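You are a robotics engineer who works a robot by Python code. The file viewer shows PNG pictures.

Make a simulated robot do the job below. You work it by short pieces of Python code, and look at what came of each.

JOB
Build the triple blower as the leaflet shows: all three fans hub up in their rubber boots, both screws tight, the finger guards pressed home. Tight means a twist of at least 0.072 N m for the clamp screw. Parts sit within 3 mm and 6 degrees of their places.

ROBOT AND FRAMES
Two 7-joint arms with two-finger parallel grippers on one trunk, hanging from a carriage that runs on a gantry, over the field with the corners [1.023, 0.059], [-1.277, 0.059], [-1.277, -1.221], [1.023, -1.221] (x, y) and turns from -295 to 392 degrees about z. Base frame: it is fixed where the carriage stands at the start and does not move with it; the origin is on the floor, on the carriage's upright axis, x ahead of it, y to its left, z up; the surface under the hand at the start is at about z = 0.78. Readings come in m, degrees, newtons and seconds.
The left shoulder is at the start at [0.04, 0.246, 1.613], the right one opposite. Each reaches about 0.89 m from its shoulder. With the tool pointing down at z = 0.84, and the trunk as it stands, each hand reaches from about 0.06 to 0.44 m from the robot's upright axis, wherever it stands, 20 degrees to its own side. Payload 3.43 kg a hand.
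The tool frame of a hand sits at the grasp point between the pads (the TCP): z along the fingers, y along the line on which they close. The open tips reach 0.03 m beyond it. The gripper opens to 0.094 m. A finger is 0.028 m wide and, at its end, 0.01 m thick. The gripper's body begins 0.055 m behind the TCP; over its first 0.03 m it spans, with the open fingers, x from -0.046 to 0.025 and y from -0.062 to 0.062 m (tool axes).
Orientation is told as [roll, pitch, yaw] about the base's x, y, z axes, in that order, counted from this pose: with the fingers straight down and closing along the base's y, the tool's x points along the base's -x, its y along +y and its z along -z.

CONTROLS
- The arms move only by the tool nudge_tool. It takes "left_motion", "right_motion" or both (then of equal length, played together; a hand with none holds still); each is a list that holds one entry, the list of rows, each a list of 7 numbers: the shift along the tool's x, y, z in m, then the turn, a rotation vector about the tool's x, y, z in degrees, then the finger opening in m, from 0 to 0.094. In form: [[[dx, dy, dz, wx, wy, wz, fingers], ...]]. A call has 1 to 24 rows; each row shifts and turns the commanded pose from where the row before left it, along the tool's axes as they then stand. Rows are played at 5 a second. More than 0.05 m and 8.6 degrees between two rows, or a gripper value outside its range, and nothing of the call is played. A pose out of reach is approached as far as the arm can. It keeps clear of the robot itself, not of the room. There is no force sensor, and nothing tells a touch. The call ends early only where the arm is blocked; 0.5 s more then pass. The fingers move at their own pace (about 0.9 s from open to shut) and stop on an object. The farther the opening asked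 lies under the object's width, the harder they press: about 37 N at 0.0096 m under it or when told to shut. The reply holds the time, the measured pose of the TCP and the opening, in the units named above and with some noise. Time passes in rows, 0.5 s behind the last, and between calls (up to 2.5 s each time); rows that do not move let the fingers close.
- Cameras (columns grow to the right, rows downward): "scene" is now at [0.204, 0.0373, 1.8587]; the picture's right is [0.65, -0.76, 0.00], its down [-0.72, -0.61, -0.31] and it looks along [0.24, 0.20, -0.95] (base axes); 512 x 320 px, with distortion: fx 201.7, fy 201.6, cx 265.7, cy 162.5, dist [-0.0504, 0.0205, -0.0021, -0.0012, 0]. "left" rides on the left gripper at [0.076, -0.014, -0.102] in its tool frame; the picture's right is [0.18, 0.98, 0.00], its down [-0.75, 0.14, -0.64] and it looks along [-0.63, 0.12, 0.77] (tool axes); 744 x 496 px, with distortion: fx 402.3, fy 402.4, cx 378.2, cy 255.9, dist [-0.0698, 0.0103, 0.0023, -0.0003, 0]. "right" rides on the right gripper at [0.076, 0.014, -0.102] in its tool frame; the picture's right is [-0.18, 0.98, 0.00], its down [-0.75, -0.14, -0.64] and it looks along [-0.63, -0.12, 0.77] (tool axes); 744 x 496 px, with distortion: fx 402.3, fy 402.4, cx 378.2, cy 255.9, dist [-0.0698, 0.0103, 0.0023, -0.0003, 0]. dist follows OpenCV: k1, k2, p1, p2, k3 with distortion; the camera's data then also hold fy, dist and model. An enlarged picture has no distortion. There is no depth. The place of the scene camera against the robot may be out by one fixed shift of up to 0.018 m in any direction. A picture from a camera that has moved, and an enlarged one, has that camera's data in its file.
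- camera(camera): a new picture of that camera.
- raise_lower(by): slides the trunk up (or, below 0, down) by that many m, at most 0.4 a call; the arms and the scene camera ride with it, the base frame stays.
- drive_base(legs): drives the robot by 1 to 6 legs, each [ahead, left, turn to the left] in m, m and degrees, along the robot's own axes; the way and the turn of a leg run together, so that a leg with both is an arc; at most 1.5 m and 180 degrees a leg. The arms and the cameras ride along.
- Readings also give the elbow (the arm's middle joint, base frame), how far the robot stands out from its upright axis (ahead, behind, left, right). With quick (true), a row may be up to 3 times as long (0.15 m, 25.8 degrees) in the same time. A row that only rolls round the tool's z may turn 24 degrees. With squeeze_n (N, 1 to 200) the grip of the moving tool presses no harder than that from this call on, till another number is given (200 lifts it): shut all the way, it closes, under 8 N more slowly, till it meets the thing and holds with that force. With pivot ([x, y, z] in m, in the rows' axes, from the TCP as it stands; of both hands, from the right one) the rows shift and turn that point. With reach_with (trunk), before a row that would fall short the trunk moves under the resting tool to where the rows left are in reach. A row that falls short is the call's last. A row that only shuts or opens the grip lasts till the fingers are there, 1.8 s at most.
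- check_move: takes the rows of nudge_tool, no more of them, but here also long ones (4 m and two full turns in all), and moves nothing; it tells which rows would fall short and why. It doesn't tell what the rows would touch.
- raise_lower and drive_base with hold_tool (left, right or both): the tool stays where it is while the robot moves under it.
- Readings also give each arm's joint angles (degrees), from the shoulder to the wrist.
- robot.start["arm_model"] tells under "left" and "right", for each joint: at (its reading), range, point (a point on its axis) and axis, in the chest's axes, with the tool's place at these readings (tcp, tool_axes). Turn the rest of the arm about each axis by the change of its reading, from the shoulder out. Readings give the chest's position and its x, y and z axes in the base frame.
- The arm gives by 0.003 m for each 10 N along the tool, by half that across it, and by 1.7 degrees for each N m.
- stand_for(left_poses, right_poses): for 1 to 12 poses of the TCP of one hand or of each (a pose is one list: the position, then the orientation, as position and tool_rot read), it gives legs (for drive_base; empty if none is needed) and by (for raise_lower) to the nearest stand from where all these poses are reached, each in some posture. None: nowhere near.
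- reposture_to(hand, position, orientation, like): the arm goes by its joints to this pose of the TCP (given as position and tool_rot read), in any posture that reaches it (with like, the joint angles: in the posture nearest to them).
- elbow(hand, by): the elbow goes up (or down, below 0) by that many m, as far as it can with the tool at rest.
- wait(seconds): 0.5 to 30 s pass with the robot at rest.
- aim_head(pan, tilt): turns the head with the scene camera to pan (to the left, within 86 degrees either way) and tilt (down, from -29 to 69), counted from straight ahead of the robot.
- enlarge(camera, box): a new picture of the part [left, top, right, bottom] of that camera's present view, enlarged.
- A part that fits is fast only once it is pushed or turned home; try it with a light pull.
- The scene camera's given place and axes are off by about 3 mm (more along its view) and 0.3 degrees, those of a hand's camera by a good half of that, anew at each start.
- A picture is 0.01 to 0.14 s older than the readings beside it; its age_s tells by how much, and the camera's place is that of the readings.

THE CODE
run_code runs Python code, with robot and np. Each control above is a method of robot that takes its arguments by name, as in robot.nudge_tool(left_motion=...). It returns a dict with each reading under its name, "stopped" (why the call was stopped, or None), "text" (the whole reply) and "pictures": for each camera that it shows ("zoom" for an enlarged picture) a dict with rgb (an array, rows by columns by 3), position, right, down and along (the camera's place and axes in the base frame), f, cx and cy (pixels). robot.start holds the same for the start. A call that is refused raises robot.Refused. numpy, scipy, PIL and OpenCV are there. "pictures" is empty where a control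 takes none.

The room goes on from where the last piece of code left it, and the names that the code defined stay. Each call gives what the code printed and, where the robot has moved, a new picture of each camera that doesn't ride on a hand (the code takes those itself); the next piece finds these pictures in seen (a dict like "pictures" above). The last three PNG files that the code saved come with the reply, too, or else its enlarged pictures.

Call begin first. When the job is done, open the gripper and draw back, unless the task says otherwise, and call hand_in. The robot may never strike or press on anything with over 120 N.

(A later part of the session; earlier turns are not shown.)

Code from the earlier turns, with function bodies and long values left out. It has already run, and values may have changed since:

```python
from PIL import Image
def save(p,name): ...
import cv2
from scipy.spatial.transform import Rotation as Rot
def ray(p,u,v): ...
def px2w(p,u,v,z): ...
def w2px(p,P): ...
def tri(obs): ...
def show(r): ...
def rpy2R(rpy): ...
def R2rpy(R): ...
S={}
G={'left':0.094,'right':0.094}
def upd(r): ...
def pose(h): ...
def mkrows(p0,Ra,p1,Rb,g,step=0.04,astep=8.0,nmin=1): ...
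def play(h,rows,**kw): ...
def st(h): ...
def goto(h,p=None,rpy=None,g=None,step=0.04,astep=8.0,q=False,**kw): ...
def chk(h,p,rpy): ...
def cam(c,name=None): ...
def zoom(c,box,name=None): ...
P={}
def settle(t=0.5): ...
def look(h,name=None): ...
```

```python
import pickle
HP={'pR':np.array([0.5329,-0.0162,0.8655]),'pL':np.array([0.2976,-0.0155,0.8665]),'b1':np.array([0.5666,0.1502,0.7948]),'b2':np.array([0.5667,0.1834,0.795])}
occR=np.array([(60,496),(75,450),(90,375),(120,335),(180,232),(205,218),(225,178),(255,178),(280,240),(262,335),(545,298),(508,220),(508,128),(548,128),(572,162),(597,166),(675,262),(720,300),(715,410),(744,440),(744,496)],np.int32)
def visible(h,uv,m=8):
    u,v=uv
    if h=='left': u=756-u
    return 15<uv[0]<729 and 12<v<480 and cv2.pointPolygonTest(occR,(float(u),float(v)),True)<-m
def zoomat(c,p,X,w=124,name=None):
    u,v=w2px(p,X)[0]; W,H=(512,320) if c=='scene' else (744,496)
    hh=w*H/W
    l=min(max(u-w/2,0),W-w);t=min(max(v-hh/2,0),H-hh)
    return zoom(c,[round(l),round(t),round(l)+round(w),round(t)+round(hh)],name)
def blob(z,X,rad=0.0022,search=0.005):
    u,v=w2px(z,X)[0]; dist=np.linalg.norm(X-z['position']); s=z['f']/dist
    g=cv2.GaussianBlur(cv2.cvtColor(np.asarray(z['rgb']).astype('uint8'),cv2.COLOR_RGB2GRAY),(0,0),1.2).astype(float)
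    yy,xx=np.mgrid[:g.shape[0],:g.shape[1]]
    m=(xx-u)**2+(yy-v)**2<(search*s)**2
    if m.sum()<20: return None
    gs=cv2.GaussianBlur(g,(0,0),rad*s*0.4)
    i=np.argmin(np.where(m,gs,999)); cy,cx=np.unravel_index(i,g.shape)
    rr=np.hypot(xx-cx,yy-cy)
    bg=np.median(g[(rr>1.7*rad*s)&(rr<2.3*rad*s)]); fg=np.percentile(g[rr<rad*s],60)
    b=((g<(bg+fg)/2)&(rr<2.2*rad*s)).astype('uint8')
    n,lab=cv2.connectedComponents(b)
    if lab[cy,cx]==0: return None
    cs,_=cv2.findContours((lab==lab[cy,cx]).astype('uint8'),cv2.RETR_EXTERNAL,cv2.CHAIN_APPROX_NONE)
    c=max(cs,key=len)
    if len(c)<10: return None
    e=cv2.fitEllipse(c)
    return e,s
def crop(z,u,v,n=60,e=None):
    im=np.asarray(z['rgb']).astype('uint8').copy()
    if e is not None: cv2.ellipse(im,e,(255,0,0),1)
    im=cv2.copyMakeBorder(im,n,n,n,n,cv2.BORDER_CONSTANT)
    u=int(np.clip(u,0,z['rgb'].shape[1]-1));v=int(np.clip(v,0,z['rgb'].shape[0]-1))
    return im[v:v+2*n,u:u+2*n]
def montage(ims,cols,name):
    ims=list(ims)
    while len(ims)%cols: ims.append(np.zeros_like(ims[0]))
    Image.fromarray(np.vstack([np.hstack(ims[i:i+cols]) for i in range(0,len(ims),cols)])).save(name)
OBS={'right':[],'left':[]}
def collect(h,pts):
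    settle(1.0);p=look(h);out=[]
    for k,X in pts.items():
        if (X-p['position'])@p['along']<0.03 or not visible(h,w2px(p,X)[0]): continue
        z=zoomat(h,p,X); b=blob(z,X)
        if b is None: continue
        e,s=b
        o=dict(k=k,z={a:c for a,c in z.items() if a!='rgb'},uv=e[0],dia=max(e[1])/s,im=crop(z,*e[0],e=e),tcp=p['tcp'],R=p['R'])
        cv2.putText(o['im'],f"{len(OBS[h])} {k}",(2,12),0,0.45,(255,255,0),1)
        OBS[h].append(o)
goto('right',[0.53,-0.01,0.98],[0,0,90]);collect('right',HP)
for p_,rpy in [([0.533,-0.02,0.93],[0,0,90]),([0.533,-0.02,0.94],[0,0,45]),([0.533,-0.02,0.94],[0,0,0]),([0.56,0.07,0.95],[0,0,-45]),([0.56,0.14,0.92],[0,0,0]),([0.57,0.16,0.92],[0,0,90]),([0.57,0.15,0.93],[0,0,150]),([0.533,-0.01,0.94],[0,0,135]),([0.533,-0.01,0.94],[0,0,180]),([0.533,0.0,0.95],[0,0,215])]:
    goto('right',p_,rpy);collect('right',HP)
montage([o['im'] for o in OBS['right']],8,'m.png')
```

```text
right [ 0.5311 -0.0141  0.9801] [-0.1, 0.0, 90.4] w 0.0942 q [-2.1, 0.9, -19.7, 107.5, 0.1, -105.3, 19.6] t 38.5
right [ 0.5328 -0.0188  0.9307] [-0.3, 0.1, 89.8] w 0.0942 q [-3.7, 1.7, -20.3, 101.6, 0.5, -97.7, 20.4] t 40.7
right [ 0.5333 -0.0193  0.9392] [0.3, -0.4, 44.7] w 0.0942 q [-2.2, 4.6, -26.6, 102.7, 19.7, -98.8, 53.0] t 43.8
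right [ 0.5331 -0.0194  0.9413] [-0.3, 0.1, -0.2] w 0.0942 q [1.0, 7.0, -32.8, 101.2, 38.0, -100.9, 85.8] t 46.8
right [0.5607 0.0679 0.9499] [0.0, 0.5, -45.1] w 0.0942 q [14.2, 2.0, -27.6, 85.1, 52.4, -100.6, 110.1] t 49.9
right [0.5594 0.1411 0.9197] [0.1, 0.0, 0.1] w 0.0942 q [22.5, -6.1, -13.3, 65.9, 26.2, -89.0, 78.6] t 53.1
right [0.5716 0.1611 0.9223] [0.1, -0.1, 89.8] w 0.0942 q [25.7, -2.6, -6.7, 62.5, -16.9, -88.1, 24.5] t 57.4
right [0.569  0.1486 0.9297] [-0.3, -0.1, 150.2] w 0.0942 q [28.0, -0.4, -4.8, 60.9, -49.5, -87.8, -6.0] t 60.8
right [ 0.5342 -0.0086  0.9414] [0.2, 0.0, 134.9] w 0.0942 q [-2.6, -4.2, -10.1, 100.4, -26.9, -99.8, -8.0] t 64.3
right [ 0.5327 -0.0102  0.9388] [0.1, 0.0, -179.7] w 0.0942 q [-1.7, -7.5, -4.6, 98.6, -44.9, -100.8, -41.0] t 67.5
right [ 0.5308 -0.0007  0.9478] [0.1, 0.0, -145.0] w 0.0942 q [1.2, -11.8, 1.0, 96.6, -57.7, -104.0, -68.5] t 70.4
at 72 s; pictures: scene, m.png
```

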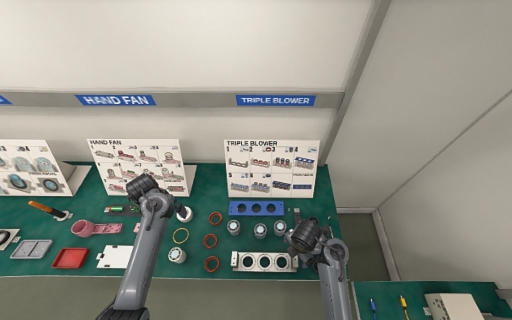

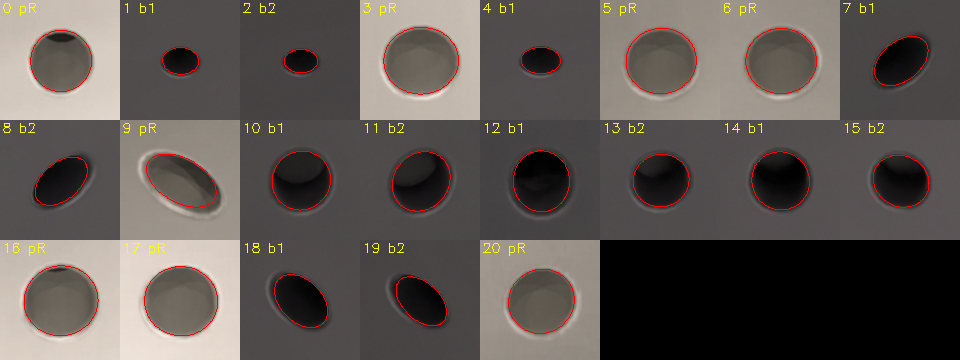

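```python
from scipy.optimize import least_squares
goto('right',[0.533,-0.01,0.96],[0,0,140]);goto('right',[0.533,-0.01,0.96],[0,0,90])
for p_,rpy in [([0.533,-0.01,0.95],[0,25,90]),([0.533,-0.03,0.95],[0,-20,90]),([0.55,-0.02,0.95],[25,0,90]),([0.51,-0.02,0.95],[-25,0,90]),([0.42,-0.03,0.98],[0,0,90])]:
    goto('right',p_,rpy);collect('right',HP)
montage([o['im'] for o in OBS['right']],8,'m.png')
def corr(p,c):
    q=dict(p); A=np.stack([p['right'],p['down'],p['along']],1)
    U,_,Vt=np.linalg.svd(A);A=U@Vt
    B=A@Rot.from_rotvec(c[:3]).as_matrix()
    q['right'],q['down'],q['along']=B[:,0],B[:,1],B[:,2]; q['position']=np.array(p['position'])+A@c[3:6]
    return q
def solve(h,skip=(),fixed=None):
    ob=[o for i,o in enumerate(OBS[h]) if i not in skip]
    ks=sorted({o['k'] for o in ob})
    def res(x):
        r=[]
        for o in ob:
            X=x[6+3*ks.index(o['k']):][:3]
            oo,d=ray(corr(o['z'],x[:6]),*o['uv']); e=(X-oo)-d*((X-oo)@d); r+=list(e*1000)
        r+=list(x[:3]/0.003*0.1)+list(x[3:6]/0.002*0.1)
        return np.array(r)
    x0=np.concatenate([np.zeros(6)]+[HP[k] for k in ks])
    s=least_squares(res,x0,x_scale=0.001,loss='soft_l1',f_scale=0.2)
    print('rot deg',np.degrees(s.x[:3]),'t mm',s.x[3:6]*1000)
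    for i,k in enumerate(ks): print(k,s.x[6+3*i:9+3*i])
    e=res(s.x)[:-6].reshape(-1,3)
    for o,ee in zip(ob,e): print(o['k'],ee.round(2),round(o['dia']*1000,2))
    return s.x[:6],{k:s.x[6+3*i:9+3*i] for i,k in enumerate(ks)}
CAL={}
CAL['right'],pts=solve('right',skip=(9,))
```

```text
right [ 0.5329 -0.0111  0.9611] [-0.2, 0.0, 139.8] w 0.0942 q [-2.8, -1.2, -16.1, 104.3, -9.6, -102.1, -24.0] t 74.8
right [ 0.5332 -0.0115  0.9609] [-0.2, -0.2, 126.0] w 0.0942 q [2.9, 7.8, -33.3, 102.9, 36.9, -103.4, -38.5] t 76.4
right [ 0.5333 -0.0115  0.9609] [-0.2, -0.2, 126.0] w 0.0942 q [2.9, 7.8, -33.3, 102.9, 36.8, -103.4, -38.5] t 76.7
right [ 0.5323 -0.0298  0.9482] [0.1, -19.7, 89.4] w 0.0942 q [-6.7, 9.9, -40.2, 110.0, 57.8, -78.2, -16.2] t 79.9
right [ 0.5478 -0.0204  0.9504] [25.2, 0.0, 90.1] w 0.0942 q [-1.9, -11.2, -6.1, 100.7, 62.4, -105.4, -55.5] t 83.4
right [ 0.5422 -0.0204  0.9511] [16.0, -0.1, 90.2] w 0.0942 q [-1.5, -3.4, -18.5, 101.6, 62.7, -102.9, -43.2] t 85.7
right [ 0.4207 -0.032   0.9793] [-0.1, 0.1, 90.0] w 0.0942 q [9.3, 2.7, -47.8, 99.1, 32.8, -106.0, 15.7] t 89.2
rot deg [ 0.2071 -0.0474 -0.0068] t mm [-1.2759 -0.8952  1.4699]
b1 [0.5679 0.1519 0.7907]
b2 [0.5681 0.1863 0.79  ]
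pL [ 0.2985 -0.015   0.8613]
pR [ 0.5346 -0.0167  0.8617]
pR [1.06 0.14 0.12] 6.07
b1 [ 1.3  -0.25  0.01] 5.67
b2 [ 1.57 -0.39 -0.12] 5.6
pR [-0.52  0.02 -0.04] 5.87
b1 [-0.36  0.02 -0.05] 5.68
pR [ 0.51 -0.61  0.02] 5.76
pR [0.41 0.56 0.15] 5.83
b1 [0.31 0.02 0.15] 9.19
b2 [ 0.3  -0.06  0.09] 9.77
b1 [-0.53  0.11 -0.2 ] 6.22
b2 [-0.43  0.33 -0.11] 6.66
b1 [-0.22  0.03 -0.  ] 6.31
b2 [ 0.1  -0.02 -0.01] 5.93
b1 [ 0.44 -1.11 -0.36] 6.32
b2 [ 0.91 -0.81 -0.53] 6.28
pR [-0.15 -0.61 -0.15] 6.05
pR [-1.05  0.3   0.45] 5.97
b1 [-1.06  0.11  0.25] 9.04
b2 [-0.67  0.04  0.15] 9.51
pR [-0.08  0.22 -0.03] 5.75
pR [ 0.7  -0.36 -0.23] 6.09
pR [-0.26  0.2   0.12] 6.12
b1 [-0.5   0.37  0.36] 5.73
b2 [-0.36  0.25  0.27] 5.7
pR [-0.12 -1.67 -0.69] 6.01
pL [-0.14 -1.13 -0.29] 7.34
b1 [ 0.2  -0.92 -0.9 ] 5.82
pR [ 0.93 -0.11 -0.17] 5.99
b1 [1.29 0.04 0.08] 5.75
pR [-0.26  0.3  -0.03] 6.86
pL [0.04 0.86 0.34] 8.33
b2 [-0.12  0.06 -0.  ] 5.98
at 91 s; pictures: scene, m.png
```

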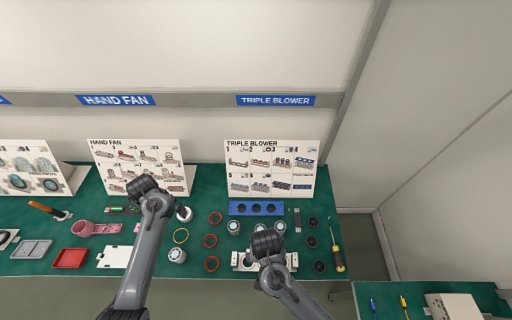

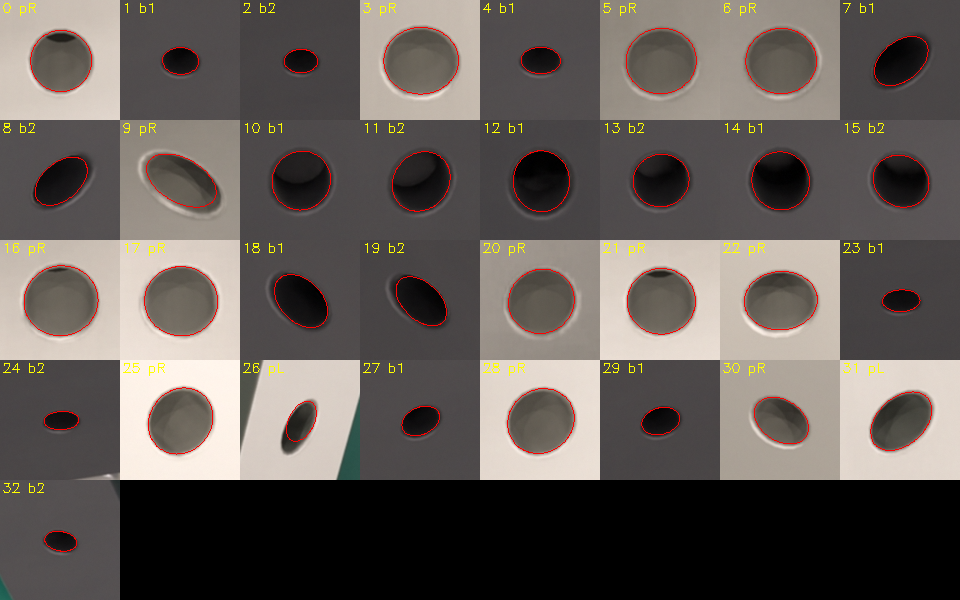

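```python
HP.update(pts)
_cam0,_zoom0=cam,zoom
CAL['left']=np.zeros(6);CAL['scene']=np.zeros(6)
def cam(c,name=None): return corr(_cam0(c,name),CAL[c])
def zoom(c,box,name=None): return corr(_zoom0(c,box,name),CAL[c])
def play(h,rows,**kw):
    for i in range(0,len(rows),24):
        r=upd(robot.nudge_tool(**{h+'_motion':[rows[i:i+24]]},**kw))
        extra=[l for l in r['text'].split('\n') if not l.startswith(('t:','left_','right_','trunk travel','robot x','stands out','chest','head pan'))]
        if r['stopped'] or extra:
            print('!!',r['stopped'],extra);break
    return r
goto('right',[0.62,0.03,0.98],[0,0,90])
r=upd(robot.drive_base(legs=[[-0.04,0.29,0]])); print(r['text'])
goto('right',[0.19,0.0,0.90],[0,0,90]); P['r1']=look('right','a.png')
goto('right',[0.19,0.12,0.90],[0,0,90]); P['r2']=look('right','b.png')
```

```text
!! None ["right joints allow a turn about the tool's z of: [210.0, 0.0]"]
right [0.618  0.0302 0.9795] [0.1, 0.1, 90.2] w 0.0942 q [2.1, -5.6, 2.4, 102.6, -21.2, -105.6, 18.5] t 93.4
t: 95.7
left_position: [-0.2273, 0.0763, 0.9972]
left_tool_rot: [0.0, 0.1, 90.1]
left_grip_width: 0.0941
left_joint angles: [21.0, 10.4, -4.6, 80.2, 47.3, -105.6, -45.5]
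left_elbow: [-0.1787, -0.2634, 1.144]
right_position: [0.331, -0.0115, 0.9793]
right_tool_rot: [0.1, 0.0, 89.9]
right_grip_width: 0.0942
right_joint angles: [2.1, -5.4, 2.2, 102.6, -21.2, -105.5, 18.7]
right_elbow: [0.3417, -0.3632, 1.1091]
trunk travel left (down, up): [-0.598, 0.183]
robot x, y, heading: [0.1249, -0.4484, 89.9]
stands out: [0.58, 0.094, 0.413, 0.309]
chest position: [0.1262, -0.4472, 1.4438]
chest axes: [[-0.0024, 1.0, 0.0], [-1.0, -0.0024, 0.0002], [0.0002, 0.0, 1.0]]
head pan, tilt: [0.1, 55.1]
!! None ["right joints allow a turn about the tool's z of: [150.0, -340.0]"]
right [ 0.1895 -0.0002  0.8974] [-0.2, 0.1, 89.8] w 0.0942 q [8.8, -3.5, -21.3, 81.1, -14.3, -90.8, 36.1] t 97.1
!! None ["right joints allow a turn about the tool's z of: [100.0, -330.0]"]
right [0.1901 0.1193 0.9024] [0.0, 0.3, 89.9] w 0.0942 q [31.2, -8.2, -16.4, 49.7, -12.5, -81.8, 30.9] t 98.8
at 99 s; pictures: scene, a.png, b.png
```

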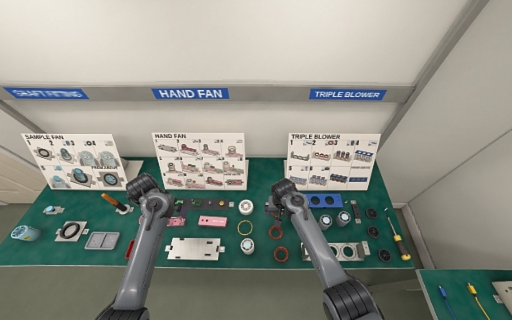

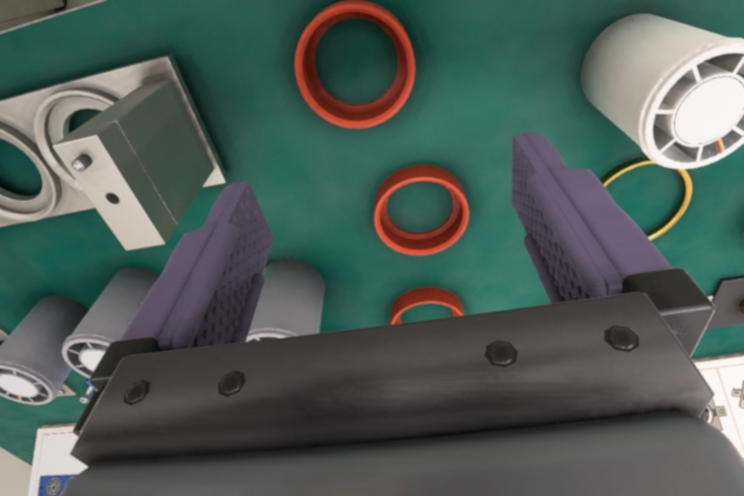

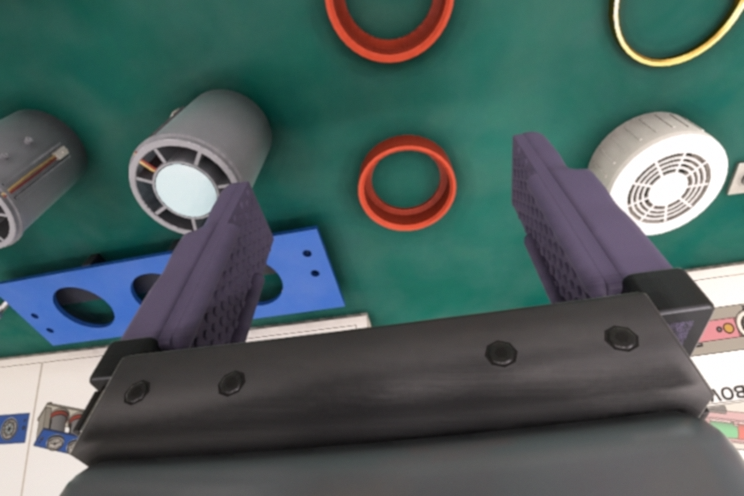

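```python
def play(h,rows,**kw):
    for i in range(0,len(rows),24):
        r=upd(robot.nudge_tool(**{h+'_motion':[rows[i:i+24]]},**kw))
        extra=[l for l in r['text'].split('\n') if not l.startswith(('t:','left_','right_','trunk travel','robot x','stands out','chest','head pan','right joints allow','left joints allow'))]
        if r['stopped'] or extra:
            print('!!',r['stopped'],extra);break
    return r
Z={}
Z['rA1']=zoom('right',[320,125,500,245],'a.png')
goto('right',[0.18,0.19,0.90],[0,0,90]); p=look('right'); Z['rA2']=zoomat('right',p,[0.172,0.165,0.79],240,'b.png')
goto('right',[0.18,0.09,0.90],[0,0,90]); p=look('right'); Z['rB2']=zoomat('right',p,[0.165,0.065,0.79],240,'c.png')
```

```text
!! None ['right hand out of reach, approached as far as the arm can: row 2 (row 2: the arm is stretched; short by 0.019 m and 0.0 degrees)']
right [0.1825 0.17   0.9034] [0.0, 0.0, 90.0] w 0.0942 q [52.1, -13.5, -13.3, 12.9, -6.1, -66.0, 24.5] t 100.1
right [0.1811 0.0918 0.8993] [-0.1, -0.1, 90.0] w 0.0942 q [27.7, -5.9, -18.8, 55.5, -28.8, -82.6, 48.2] t 101.8
at 102 s; pictures: scene, a.png, b.png, c.png
```

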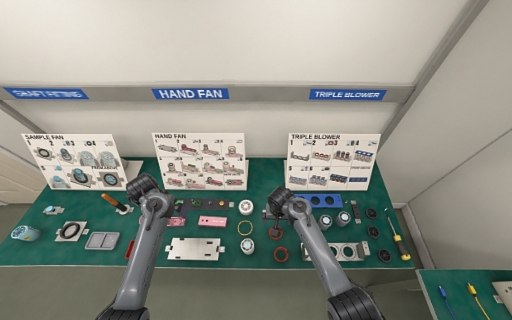

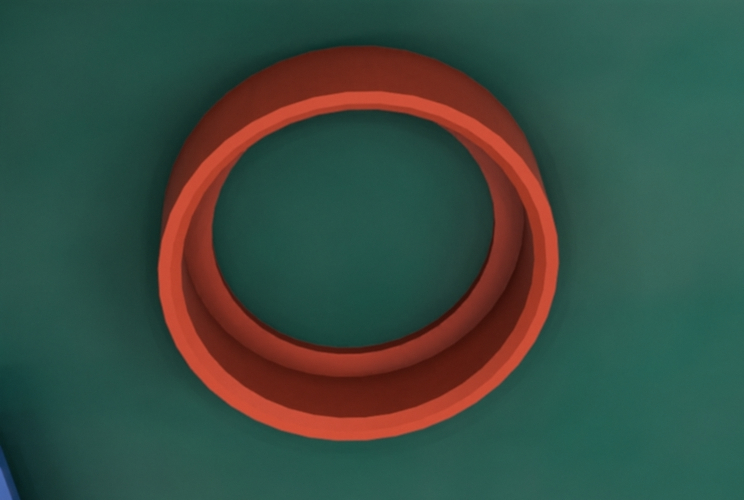

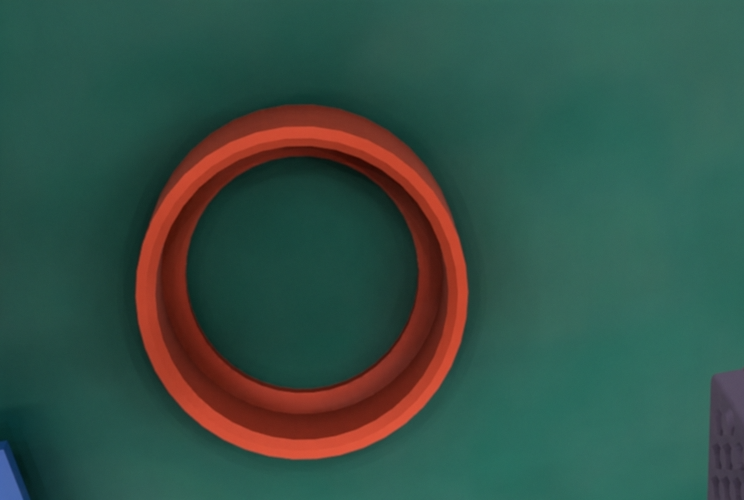

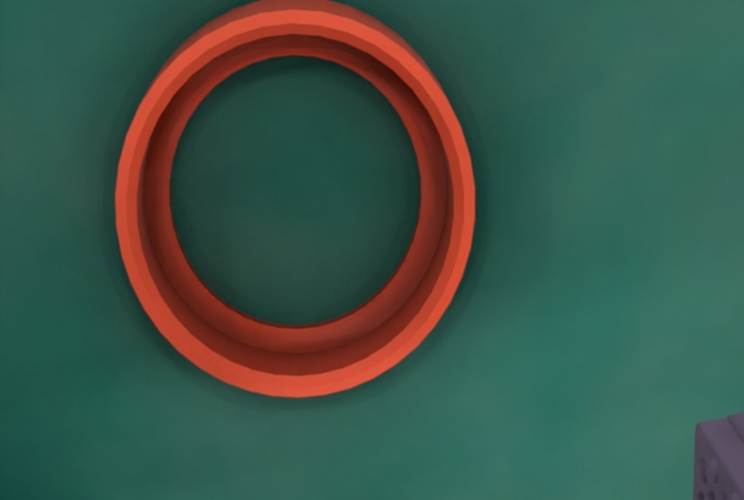

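```python
def rays(p,uv):
    uv=np.asarray(uv,float).reshape(-1,2)
    if 'dist' in p:
        K=np.array([[p['f'],0,p['cx']],[0,p.get('fy',p['f']),p['cy']],[0,0,1.]])
        xy=cv2.undistortPointsIter(uv[:,None],K,np.array(p['dist'],float),None,None,(3,50,1e-9))[:,0]
    else: xy=(uv-[p['cx'],p['cy']])/p['f']
    d=xy[:,:1]*p['right']+xy[:,1:]*p['down']+p['along']
    return np.array(p['position']),d/np.linalg.norm(d,axis=1,keepdims=True)
def cyld(o,d,c,z0,z1):
    t0=(z0-o[2])/d[:,2];t1=(z1-o[2])/d[:,2]
    t=-((o[:2]-c)*d[:,:2]).sum(1)/(d[:,:2]**2).sum(1)
    t=np.clip(t,np.minimum(t0,t1),np.maximum(t0,t1))
    return np.linalg.norm(o[:2]+d[:,:2]*t[:,None]-c,axis=1)
def redmask(p):
    a=np.asarray(p['rgb']).astype(float); return (cv2.GaussianBlur(a[...,0]-a[...,1],(0,0),0.8)>12).astype('uint8')
def contour(p,m,X):
    uv=w2px(p,X)[0]
    cs,_=cv2.findContours(m,cv2.RETR_EXTERNAL,cv2.CHAIN_APPROX_NONE)
    cs=[c for c in cs if len(c)>60]
    c=max(cs,key=lambda c:cv2.pointPolygonTest(c,tuple(map(float,uv)),True))[:,0].astype(float)
    H,W=m.shape
    return c[(c[:,0]>1)&(c[:,0]<W-2)&(c[:,1]>1)&(c[:,1]<H-2)]
def fitcyl(data,x0,free):
    x0=np.array(x0,float);RS=[rays(p,c) for p,c in data]
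    def res(y):
        x=x0.copy();x[free]=y
        return np.concatenate([(cyld(o,d,x[:2],x[3],x[4])-x[2])*1000 for o,d in RS])
    s=least_squares(res,x0[free],x_scale=0.001,loss='soft_l1',f_scale=0.2)
    x=x0.copy();x[free]=s.x; print(x,'rms',np.median(np.abs(s.fun)).round(3)); return x
XA=[0.172,0.165,0.79];XB=[0.165,0.065,0.79];XC=[0.185,-0.035,0.79]
fitcyl([(p,contour(p,redmask(p),XA)) for p in (Z['rA1'],Z['rA2'])],[.172,.165,.027,.78,.795],[0,1,2,3,4])
fitcyl([(p,contour(p,redmask(p),XB)) for p in (P['r1'],Z['rB2'])],[.165,.065,.027,.78,.795],[0,1,2,3,4])
goto('right',[0.20,0.02,0.93],[0,0,90]);goto('right',[0.40,-0.01,0.93],[0,0,90]); p=look('right','a.png');P['h']=p
Z['pk1']=zoomat('right',p,[0.35,-0.015,0.79],260,'b.png');Z['pk2']=zoomat('right',p,[0.416,-0.015,0.79],260);Z['pk3']=zoomat('right',p,[0.482,-0.015,0.79],260)
goto('right',[0.40,-0.08,0.93],[0,-10,90]); p=look('right');P['i']=p
Z['pk2b']=zoomat('right',p,[0.416,-0.015,0.79],260,'c.png')
```

```text
[0.184  0.1713 0.0298 0.7739 0.7889] rms 0.398
[0.1773 0.0655 0.0289 0.7816 0.796 ] rms 0.055
right [0.199  0.0201 0.9284] [0.0, -0.1, 90.0] w 0.0942 q [12.1, -5.9, -13.3, 81.1, -34.5, -95.0, 49.0] t 103.3
right [ 0.3981 -0.011   0.9333] [0.1, 0.0, 90.0] w 0.0942 q [4.0, -5.1, 16.9, 94.2, -42.2, -98.9, 25.5] t 104.9
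right [ 0.4017 -0.0792  0.9313] [-0.2, -9.8, 89.9] w 0.0942 q [-13.0, -4.0, 15.9, 110.6, -44.2, -86.6, 28.1] t 106.2
at 107 s; pictures: scene, a.png, b.png, c.png
```

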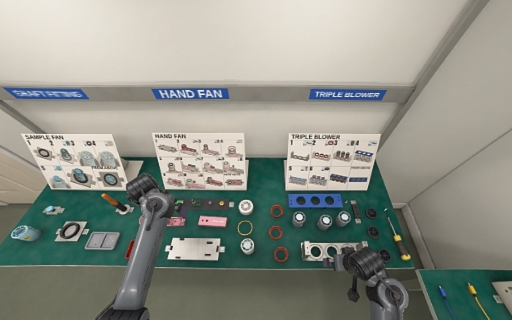

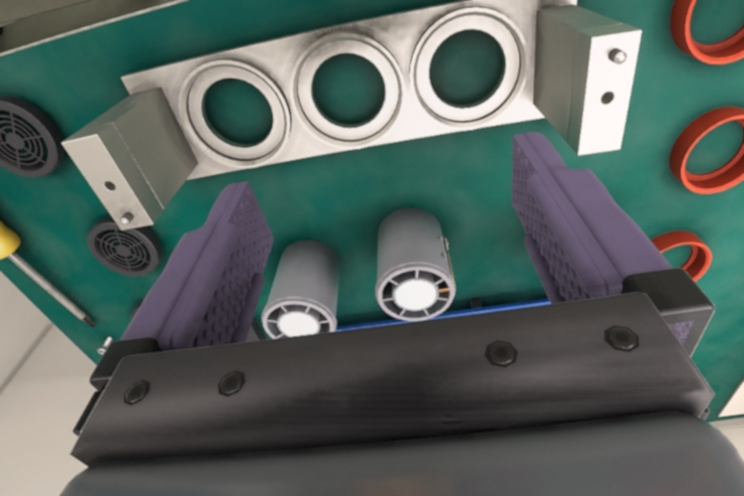

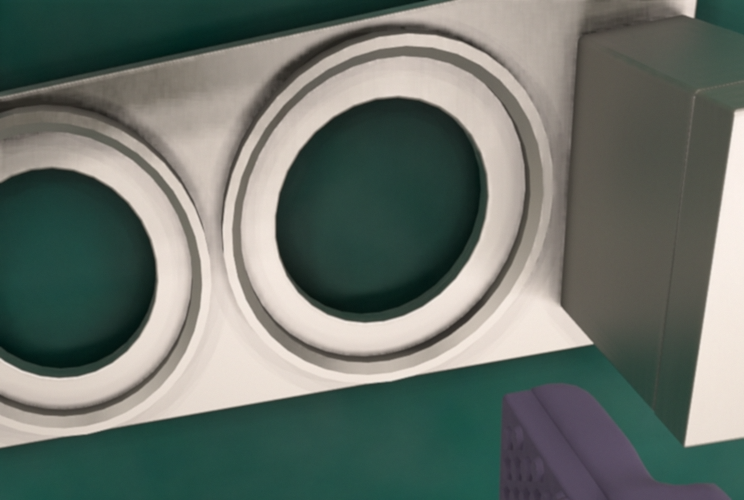

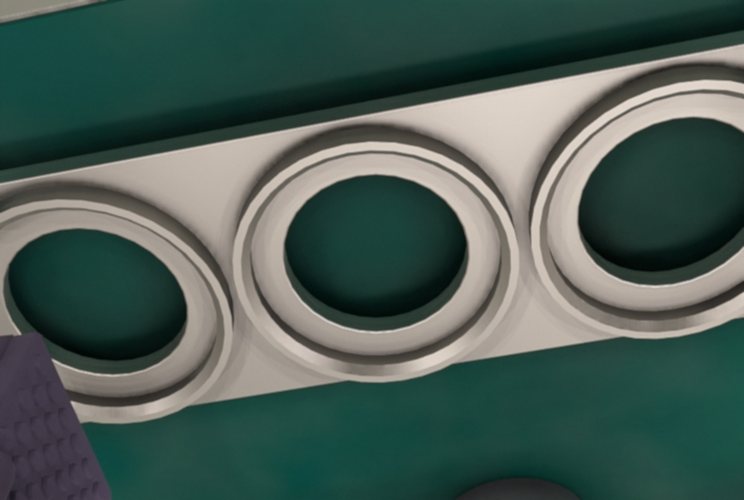

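```python
def gray(p,s=0.8): return cv2.GaussianBlur(cv2.cvtColor(np.asarray(p['rgb']).astype('uint8'),cv2.COLOR_RGB2GRAY),(0,0),s).astype(float)
def circ(c,r,n=180,a0=0,a1=360):
    t=np.radians(np.linspace(a0,a1,n)); return np.array(c)+r*np.stack([np.cos(t),np.sin(t),0*t],1)
def draw(p,curves,name=None,im=None):
    im=np.ascontiguousarray(np.asarray(p['rgb']).astype('uint8')).copy() if im is None else im
    cols=[(255,255,0),(0,255,255),(255,0,255),(0,255,0),(255,128,0),(80,80,255)]
    for i,c in enumerate(curves):
        uv=w2px(p,c)
        if len(uv)==1: cv2.drawMarker(im,tuple(int(round(x)) for x in uv[0]),cols[i%6],cv2.MARKER_CROSS,12,1)
        else: cv2.polylines(im,[np.round(uv*16).astype(np.int32)],False,cols[i%6],1,cv2.LINE_AA,4)
    if name: Image.fromarray(im).save(name)
    return im
def regionc(p,m,X):
    u,v=w2px(p,X)[0]; n,lab=cv2.connectedComponents(m.astype('uint8'))
    l=lab[int(v),int(u)]
    assert l>0
    cs,_=cv2.findContours((lab==l).astype('uint8'),cv2.RETR_EXTERNAL,cv2.CHAIN_APPROX_NONE)
    c=max(cs,key=len)[:,0].astype(float);H,W=m.shape
    return c[(c[:,0]>1)&(c[:,0]<W-2)&(c[:,1]>1)&(c[:,1]<H-2)]
def fitcirc(data,x0,free=[0,1,2,3],v=True):
    x0=np.array(x0,float);RS=[rays(p,c) for p,c in data]
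    def res(y):
        x=x0.copy();x[free]=y
        return np.concatenate([(np.linalg.norm(o[:2]+d[:,:2]*((x[2]-o[2])/d[:,2])[:,None]-x[:2],axis=1)-x[3])*1000 for o,d in RS])
    s=least_squares(res,x0[free],x_scale=0.001,loss='cauchy',f_scale=0.2)
    x=x0.copy();x[free]=s.x
    if v: print(x,'med',np.median(np.abs(s.fun)).round(3))
    return x
PK=[]
for k,x in (('pk1',0.35),('pk2',0.416),('pk3',0.482)):
    X=[x,-0.016,0.785]
    PK.append(fitcirc([(p,regionc(p,gray(p)<125,X)) for p in (Z[k],Z['pk2b'])],X+[0.02]))
c=PK[1]
draw(Z['pk2b'],[circ(c[:3],c[3]),circ(c[:3],0.029),circ(c[:3]+[0,0,0.005],0.033)],'a.png')
draw(Z['pk2'],[circ(c[:3],c[3]),circ(c[:3],0.029),circ(c[:3]+[0,0,0.005],0.033)],'b.png')
for p in (P['h'],):
    print(px2w(p,607,98,0.8617),px2w(p,110,185.5,0.8617))
```

```text
[ 0.3468 -0.0168  0.7933  0.0216] med 0.103
[ 0.416  -0.017   0.7931  0.0217] med 0.117
[ 0.4851 -0.0174  0.7933  0.0218] med 5.64
[ 0.2987 -0.0158  0.8617] [ 0.5337 -0.017   0.8617]
at 107 s; pictures: a.png, b.png
```

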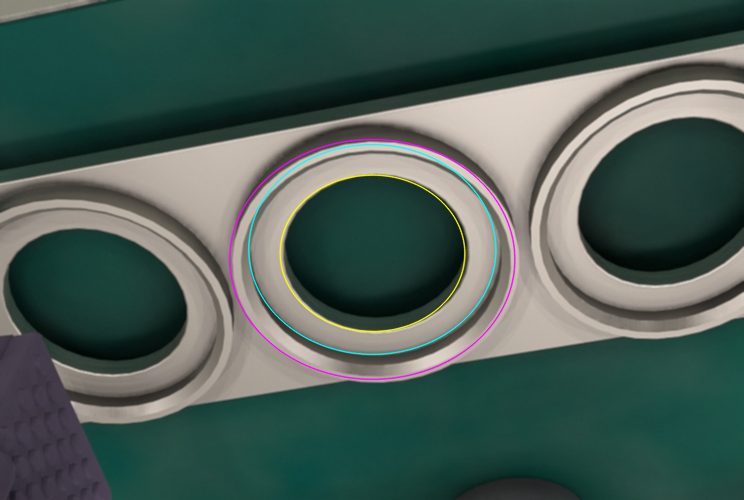

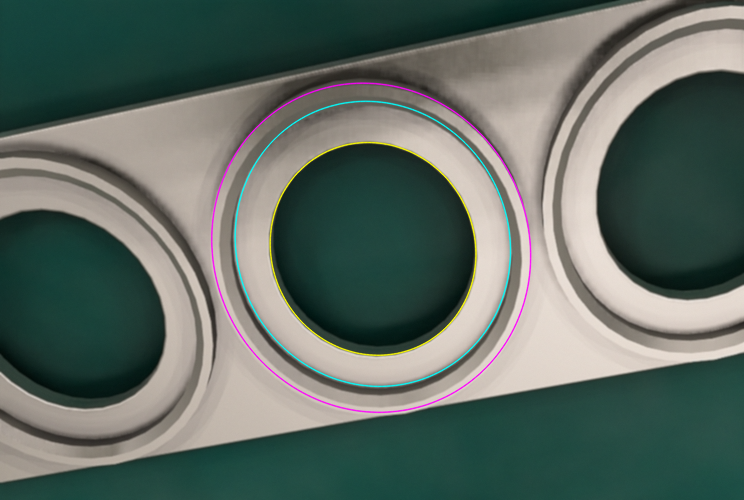

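```python
def fine(h,p,rpy=None,tol=0.0003,n=4,q=False,**kw):
    p=np.array(p,float)
    Rb=pose(h)[1] if rpy is None else (rpy if np.shape(rpy)==(3,3) else rpy2R(rpy))
    for i in range(n):
        goto(h,p,Rb,q=True,**kw); settle()
        p1,R1=pose(h)
        if np.linalg.norm(p1-p)<tol and np.degrees(np.linalg.norm(Rot.from_matrix(R1.T@Rb).as_rotvec()))<0.25: break
    if not q: st(h)
def rel(h,d,g=None,n=1,q=False,**kw):
    R=pose(h)[1]
    if g is not None: G[h]=g
    row=[float(x) for x in R.T@np.array(d,float)/n]+[0,0,0,G[h]]
    r=play(h,[row]*n,**kw)
    if not q: st(h)
    return r
def grip(h,g,**kw):
    G[h]=g; r=play(h,[[0,0,0,0,0,0,g]],**kw); settle(); st(h)
goto('right',[0.35,0.0,0.96],[0,0,45]);goto('right',[0.177,0.0655,0.93],[0,0,0]);fine('right',[0.177,0.0655,0.86],[0,0,0])
p=look('right','a.png'); z=zoomat('right',p,XB,260,'b.png')
x=fitcyl([(z,contour(z,redmask(z),[0.177,0.0655,0.79]))],[.177,.065,.0289,.780,.795],[0,1,2])
x=fitcyl([(z,contour(z,redmask(z),[0.177,0.0655,0.79]))],[.177,.065,.0289,.780,.795],[0,1,3,4])
```

```text
right [ 0.3495 -0.0007  0.9596] [0.3, -0.3, 45.2] w 0.0942 q [3.2, -4.5, 5.3, 98.4, -24.0, -101.9, 63.4] t 108.3
right [0.1773 0.0625 0.9309] [-0.2, -0.3, 0.1] w 0.0942 q [19.0, -7.6, -22.2, 71.8, 4.9, -92.6, 108.5] t 110.0
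right [0.1761 0.0663 0.8592] [-0.2, -0.3, -0.5] w 0.0942 q [21.7, -9.6, -20.7, 55.8, 5.8, -79.7, 107.6] t 114.6
[0.1743 0.0668 0.0287 0.78   0.795 ] rms 0.053
[0.1747 0.0668 0.0289 0.7798 0.7942] rms 0.044
at 115 s; pictures: scene, a.png, b.png
```

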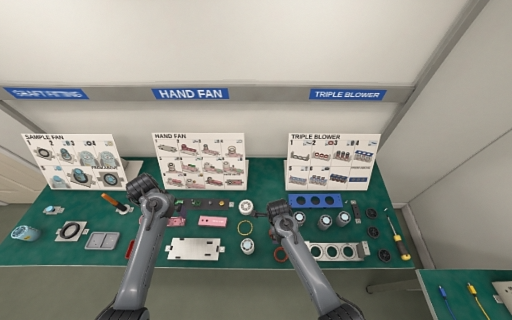

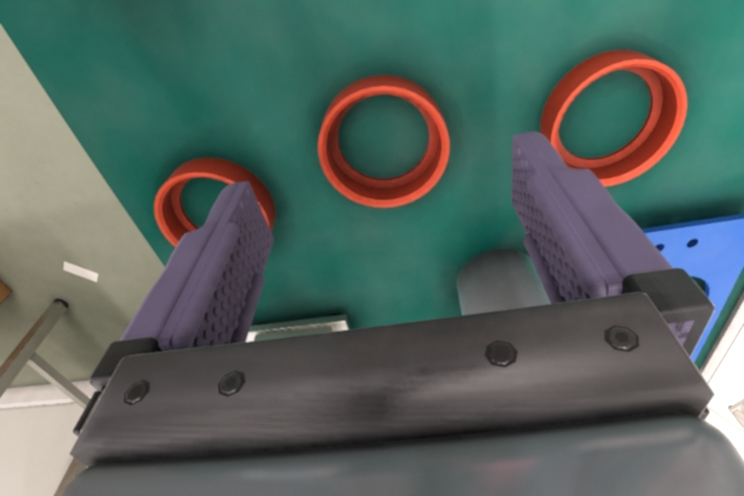

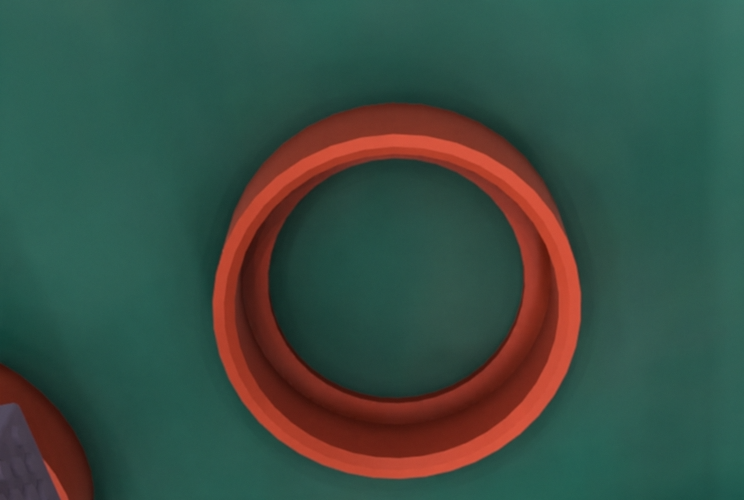

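```python
def pr(h,tag=''): print(tag,np.array(S[h+'_position']),S[h+'_tool_rot'],S[h+'_grip_width'])
for i in range(3): settle(); pr('right','wait')
for i in range(3): rel('right',[0,0,0],q=True); pr('right','zero')
for d in ([0.0005,0,0],)*6+([-0.0005,0,0],)*6+([0,0,-0.001],)*4:
    rel('right',d,q=True); pr('right',d); 
settle(); pr('right','wait')
```

```text
wait [0.1763 0.0662 0.859 ] [-0.2, -0.3, -0.5] 0.0942
wait [0.1762 0.0662 0.8591] [-0.2, -0.3, -0.5] 0.0942
wait [0.1762 0.0662 0.8591] [-0.2, -0.3, -0.5] 0.0942
zero [0.1762 0.0662 0.8591] [-0.2, -0.3, -0.5] 0.0942
zero [0.1762 0.0662 0.8591] [-0.2, -0.3, -0.5] 0.0942
zero [0.1762 0.0662 0.8591] [-0.2, -0.3, -0.5] 0.0942
[0.0005, 0, 0] [0.1762 0.0662 0.8591] [-0.2, -0.3, -0.5] 0.0942
[0.0005, 0, 0] [0.1762 0.0662 0.8591] [-0.2, -0.3, -0.5] 0.0942
[0.0005, 0, 0] [0.177  0.067  0.8589] [-0.2, -0.3, -0.5] 0.0942
[0.0005, 0, 0] [0.1781 0.0667 0.8588] [-0.2, -0.3, -0.5] 0.0942
[0.0005, 0, 0] [0.178  0.0667 0.8588] [-0.2, -0.3, -0.5] 0.0942
[0.0005, 0, 0] [0.1796 0.0664 0.8575] [-0.2, -0.3, -0.5] 0.0942
[-0.0005, 0, 0] [0.1781 0.067  0.8589] [-0.2, -0.3, -0.5] 0.0942
[-0.0005, 0, 0] [0.1782 0.0666 0.8587] [-0.2, -0.3, -0.5] 0.0942
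[-0.0005, 0, 0] [0.177  0.0669 0.8587] [-0.2, -0.3, -0.5] 0.0942
[-0.0005, 0, 0] [0.1771 0.0669 0.8587] [-0.2, -0.3, -0.5] 0.0942
[-0.0005, 0, 0] [0.1749 0.0674 0.8583] [-0.2, -0.3, -0.5] 0.0942
[-0.0005, 0, 0] [0.175  0.0674 0.8583] [-0.2, -0.3, -0.5] 0.0942
[0, 0, -0.001] [0.1757 0.067  0.8572] [-0.2, -0.3, -0.5] 0.0942
[0, 0, -0.001] [0.1756 0.0674 0.8558] [-0.2, -0.3, -0.5] 0.0942
[0, 0, -0.001] [0.1757 0.0661 0.8551] [-0.2, -0.3, -0.5] 0.0942
[0, 0, -0.001] [0.1755 0.0671 0.8536] [-0.2, -0.3, -0.5] 0.0942
wait [0.1755 0.0672 0.8538] [-0.2, -0.3, -0.5] 0.0942
at 124 s; pictures: scene
```

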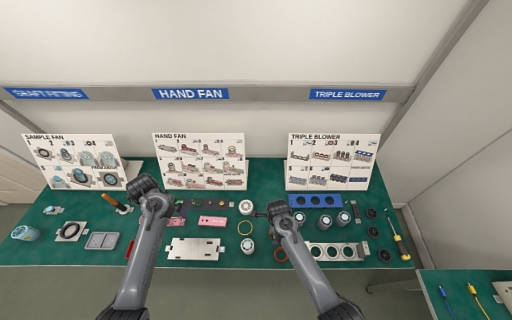

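```python
class Trk:
    def __init__(s,h): s.h=h; s.reset()
    def reset(s):
        s.p0,s.R0=pose(s.h); s.dp=np.zeros(3); s.dR=np.eye(3); s.log=[(s.dp.copy(),s.dR.copy(),*pose(s.h))]
    def get(s): return s.p0+s.R0@s.dp, s.R0@s.dR
    def add(s,rows,pivot=None):
        pv=np.zeros(3) if pivot is None else np.array(pivot,float)
        for r in rows:
            q=s.dp+s.dR@(pv+np.array(r[:3])); s.dR=s.dR@Rot.from_rotvec(np.radians(r[3:6])).as_matrix(); s.dp=q-s.dR@pv
    def obs(s):
        pm,Rm=pose(s.h); pc,Rc=s.get()
        if np.linalg.norm(s.log[-1][0]-s.dp)<1e-6 and np.allclose(s.log[-1][1],s.dR): s.log.pop()
        s.log.append((s.dp.copy(),s.dR.copy(),pm,Rm)); s.log=s.log[-25:]
        def res(x):
            R=Rot.from_rotvec(x[3:]).as_matrix()@s.R0
            return np.concatenate([np.r_[(s.p0+x[:3]+R@dp-pm)/0.0006,Rot.from_matrix(R@dR@Rm.T).as_rotvec()/0.005] for dp,dR,pm,Rm in s.log])
        x=least_squares(res,np.zeros(6),x_scale=0.001).x
        s.p0=s.p0+x[:3]; s.R0=Rot.from_rotvec(x[3:]).as_matrix()@s.R0
    def err(s):
        pm,Rm=pose(s.h); pc,Rc=s.get(); return (pm-pc)*1000,np.degrees(Rot.from_matrix(Rm@Rc.T).as_rotvec())
T={h:Trk(h) for h in('left','right')}
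def resync(*hs):
    settle(1.0)
    for h in hs or ('left','right'): T[h].reset()
class Short(Exception): pass
def play(h,rows,**kw):
    for i in range(0,len(rows),24):
        r=upd(robot.nudge_tool(**{h+'_motion':[rows[i:i+24]]},**kw))
        T[h].add(rows[i:i+24],kw.get('pivot'))
        extra=[l for l in r['text'].split('\n') if not l.startswith(('t:','left_','right_','trunk travel','robot x','stands out','chest','head pan','right joints allow','left joints allow'))]
        if r['stopped'] or extra:
            print('!!',r['stopped'],extra); resync(h); st(h); raise Short(str(extra))
    return r
def st(h):
    e,a=T[h].err()
    print(h,np.array(S[h+'_position']),S[h+'_tool_rot'],'w',S[h+'_grip_width'],'err',e.round(1),a.round(1),'q',[round(x) for x in S[h+'_joint angles']])
def toR(rpy): return rpy if np.shape(rpy)==(3,3) else rpy2R(rpy)
def goto(h,p=None,rpy=None,g=None,step=0.04,astep=8.0,q=False,free=True,wait=0.5,nmin=1,**kw):
    p0,Ra=T[h].get()
    p1=p0 if p is None else np.array(p,float)
    Rb=Ra if rpy is None else toR(rpy)
    if g is not None: G[h]=g
    r=play(h,mkrows(p0,Ra,p1,Rb,G[h],step,astep,nmin),**kw)
    if wait:
        settle(wait)
        if free: T[h].obs()
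    if not q: st(h)
    return r
def rel(h,d,**kw): return goto(h,T[h].get()[0]+np.array(d,float),**kw)
def chk(h,p,rpy):
    p0,Ra=T[h].get()
    r=robot.check_move(**{h+'_motion':[mkrows(p0,Ra,np.array(p,float),toR(rpy),G[h],0.1,20)]}); print(r['text'])
for p_,rpy in [([0.175,0.067,0.92],[0,0,0]),([0.25,0.0,0.94],[0,0,20]),([0.35,0.0,0.95],[0,0,0]),([0.175,0.067,0.92],[0,0,0]),([0.175,0.067,0.86],[0,0,0]),([0.175,0.067,0.83],[0,0,0])]:
    goto('right',p_,rpy)
```

```text
right [0.1759 0.0665 0.9209] [0.3, 0.2, 0.1] w 0.0942 err [ 0.4 -0.2  0.4] [0.1 0.1 0. ] q [19, -8, -22, 69, 8, -90, 106]
right [ 0.2497 -0.0021  0.9381] [0.0, 0.0, 19.8] w 0.0942 err [-0.1 -1.1 -1.1] [-0.2 -0.1 -0. ] q [5, -2, -16, 93, -2, -98, 88]
right [0.3492 0.0013 0.9515] [-0.2, -0.1, 0.5] w 0.0942 err [-0.6  0.6  0.8] [-0.1  0.1  0.3] q [3, 1, -5, 98, 4, -100, 90]
right [0.1772 0.0681 0.9203] [-0.2, -0.1, 0.5] w 0.0942 err [1.8 0.9 0.3] [-0.2 -0.1  0.5] q [20, -8, -23, 69, 10, -90, 103]
right [0.1724 0.0678 0.8604] [-0.2, -0.1, 0.5] w 0.0942 err [-2.1  0.7  0.3] [-0.2 -0.2  0.4] q [22, -11, -20, 55, 10, -79, 103]
right [0.1753 0.0657 0.8307] [-0.1, -0.2, -0.1] w 0.0942 err [ 0.2 -1.1  0.6] [-0.1 -0.2 -0.1] q [24, -12, -19, 47, 10, -73, 103]
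at 134 s; pictures: scene
```

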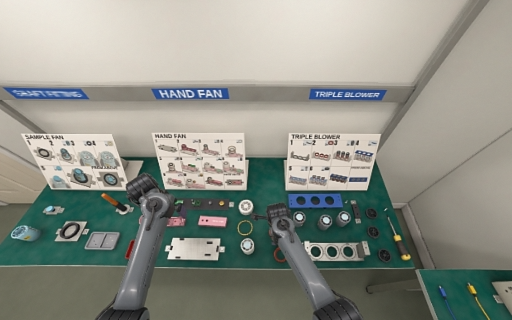

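```python
def pe(h,tag=''):
    e,a=T[h].err(); print(tag,S['t'],e.round(1),a.round(2))
goto('right',[0.175,0.067,0.90],wait=0,q=True);pe('right','fast')
for i in range(6): settle(); pe('right')
goto('right',[0.175,0.067,0.86],wait=0,q=True,step=0.004);pe('right','slow')
for i in range(6): settle(); pe('right')
goto('right',[0.175,0.067,0.84],wait=0,q=True,step=0.001);pe('right','vslow')
for i in range(6): settle(); pe('right')
```

```text
fast 134.5 [-0.7  0.7 -0.2] [-0.06 -0.19 -0.1 ]
 135.0 [-1.2  1.1  0.3] [-0.06 -0.19 -0.1 ]
 135.5 [-1.3  1.2  0.4] [-0.06 -0.19 -0.1 ]
 136.0 [-1.3  1.1  0.4] [-0.06 -0.19 -0.1 ]
 136.5 [-1.3  1.1  0.4] [-0.06 -0.19 -0.1 ]
 137.0 [-1.3  1.1  0.4] [-0.06 -0.19 -0.1 ]
 137.5 [-1.3  1.1  0.4] [-0.06 -0.19 -0.1 ]
slow 140.0 [ 0.8 -0.1  0. ] [-0.06 -0.19 -0.1 ]
 140.5 [ 0.6 -0.1  0.2] [-0.06 -0.19 -0.1 ]
 141.0 [ 0.7 -0.2  0.1] [-0.06 -0.19 -0.1 ]
 141.5 [ 0.7 -0.2  0.1] [-0.06 -0.19 -0.1 ]
 142.1 [ 0.7 -0.1  0.1] [-0.06 -0.19 -0.1 ]
 142.6 [ 0.7 -0.2  0.1] [-0.06 -0.19 -0.1 ]
 143.1 [ 0.7 -0.1  0.1] [-0.06 -0.19 -0.1 ]
vslow 147.5 [-0.8 -0.2 -0.6] [-0.06 -0.19 -0.1 ]
 148.0 [-0.7 -0.3 -0.7] [-0.06 -0.19 -0.1 ]
 148.5 [-0.6 -0.4 -0.8] [-0.06 -0.19 -0.1 ]
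 149.0 [-0.6 -0.4 -0.8] [-0.06 -0.19 -0.1 ]
 149.6 [-0.6 -0.4 -0.7] [-0.06 -0.19 -0.1 ]
 150.1 [-0.6 -0.4 -0.7] [-0.06 -0.19 -0.1 ]
 150.6 [-0.6 -0.4 -0.8] [-0.06 -0.19 -0.1 ]
at 151 s; pictures: scene
```

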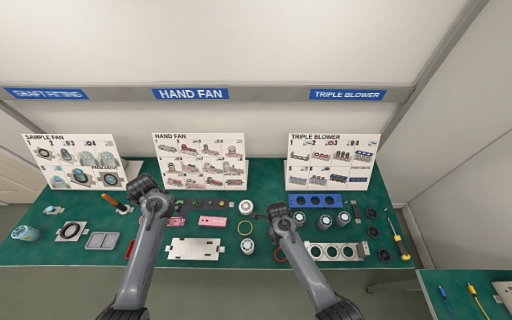

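```python
import datetime; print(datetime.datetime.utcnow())
goto('right',[0.175,0.067,0.88],q=True)
for sz,n in ((0.0002,12),(0.0005,8),(0.001,8),(0.002,6)):
    for i in range(n):
        rel('right',[0,0,-sz],q=True,free=False); pe('right',sz)
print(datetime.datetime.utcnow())
```

```text
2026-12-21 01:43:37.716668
0.0002 152.9 [-1.3 -1.1  0.6] [-0.04 -0.17 -0.11]
0.0002 153.9 [-1.  -1.   0.3] [-0.04 -0.17 -0.11]
0.0002 154.7 [-0.9 -1.   0.5] [-0.04 -0.17 -0.11]
0.0002 155.6 [-0.7 -0.7  0.4] [-0.04 -0.17 -0.11]
0.0002 156.5 [ 0.2 -0.9  0.2] [-0.04 -0.17 -0.11]
0.0002 157.3 [ 0.3 -1.   0.4] [-0.04 -0.17 -0.11]
0.0002 158.3 [ 0.3 -0.1 -0.7] [-0.04 -0.17 -0.11]
0.0002 159.1 [ 0.4 -0.2 -0.5] [-0.04 -0.17 -0.11]
0.0002 159.9 [ 0.4 -0.2 -0.3] [-0.04 -0.17 -0.11]
0.0002 161.0 [-1.6 -0.1  0.2] [-0.04 -0.17 -0.11]
0.0002 161.7 [-1.6 -0.1  0.3] [-0.04 -0.17 -0.11]
0.0002 162.5 [-1.5 -0.1  0.5] [-0.04 -0.17 -0.11]
0.0005 163.3 [-1.6 -0.1  1. ] [-0.04 -0.17 -0.11]
0.0005 164.2 [ 1.3  0.1 -0.5] [-0.04 -0.17 -0.11]
0.0005 165.2 [ 1.3  0.1 -0.9] [-0.04 -0.17 -0.11]
0.0005 166.0 [ 1.3  0.1 -0.4] [-0.04 -0.17 -0.11]
0.0005 166.9 [ 1.3  0.3 -0.6] [-0.04 -0.17 -0.11]
0.0005 167.7 [ 1.3  0.2 -0.2] [-0.04 -0.17 -0.11]
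0.0005 168.6 [-0.  -0.9  1.3] [-0.04 -0.17 -0.11]
0.0005 169.9 [-0.4  0.4 -0.5] [-0.04 -0.17 -0.11]
0.001 170.9 [-0.   0.2 -0.5] [-0.04 -0.17 -0.11]
0.001 171.9 [-0.4  0.3 -0.3] [-0.04 -0.17 -0.11]
0.001 172.7 [-0.4  0.3  0.7] [-0.04 -0.17 -0.11]
0.001 173.8 [ 0.9 -0.2 -0.5] [-0.04 -0.17 -0.11]
0.001 174.8 [ 1.1 -0.8 -0.4] [-0.04 -0.17 -0.11]
0.001 176.1 [-0.6 -1.2 -0.7] [-0.04 -0.17 -0.11]
0.001 177.1 [0.1 0.5 0.5] [-0.04 -0.17 -0.11]
0.001 178.0 [ 0.7 -0.1 -0.4] [-0.04 -0.17 -0.11]
0.002 179.0 [-1.4 -0.1  0.1] [-0.04 -0.17 -0.11]
0.002 180.0 [-0.1 -0.3  0.2] [-0.04 -0.17 -0.11]
0.002 181.0 [-0.9 -0.5 -0.5] [-0.04 -0.17 -0.11]
0.002 182.0 [-0.3  0.3 -1.3] [-0.04 -0.17 -0.11]
0.002 183.2 [-0.3  1.2 -1.3] [-0.04 -0.17 -0.11]
0.002 184.2 [-0.3  0.4 -1.1] [-0.04 -0.17 -0.11]
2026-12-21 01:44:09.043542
at 184 s; pictures: scene
```

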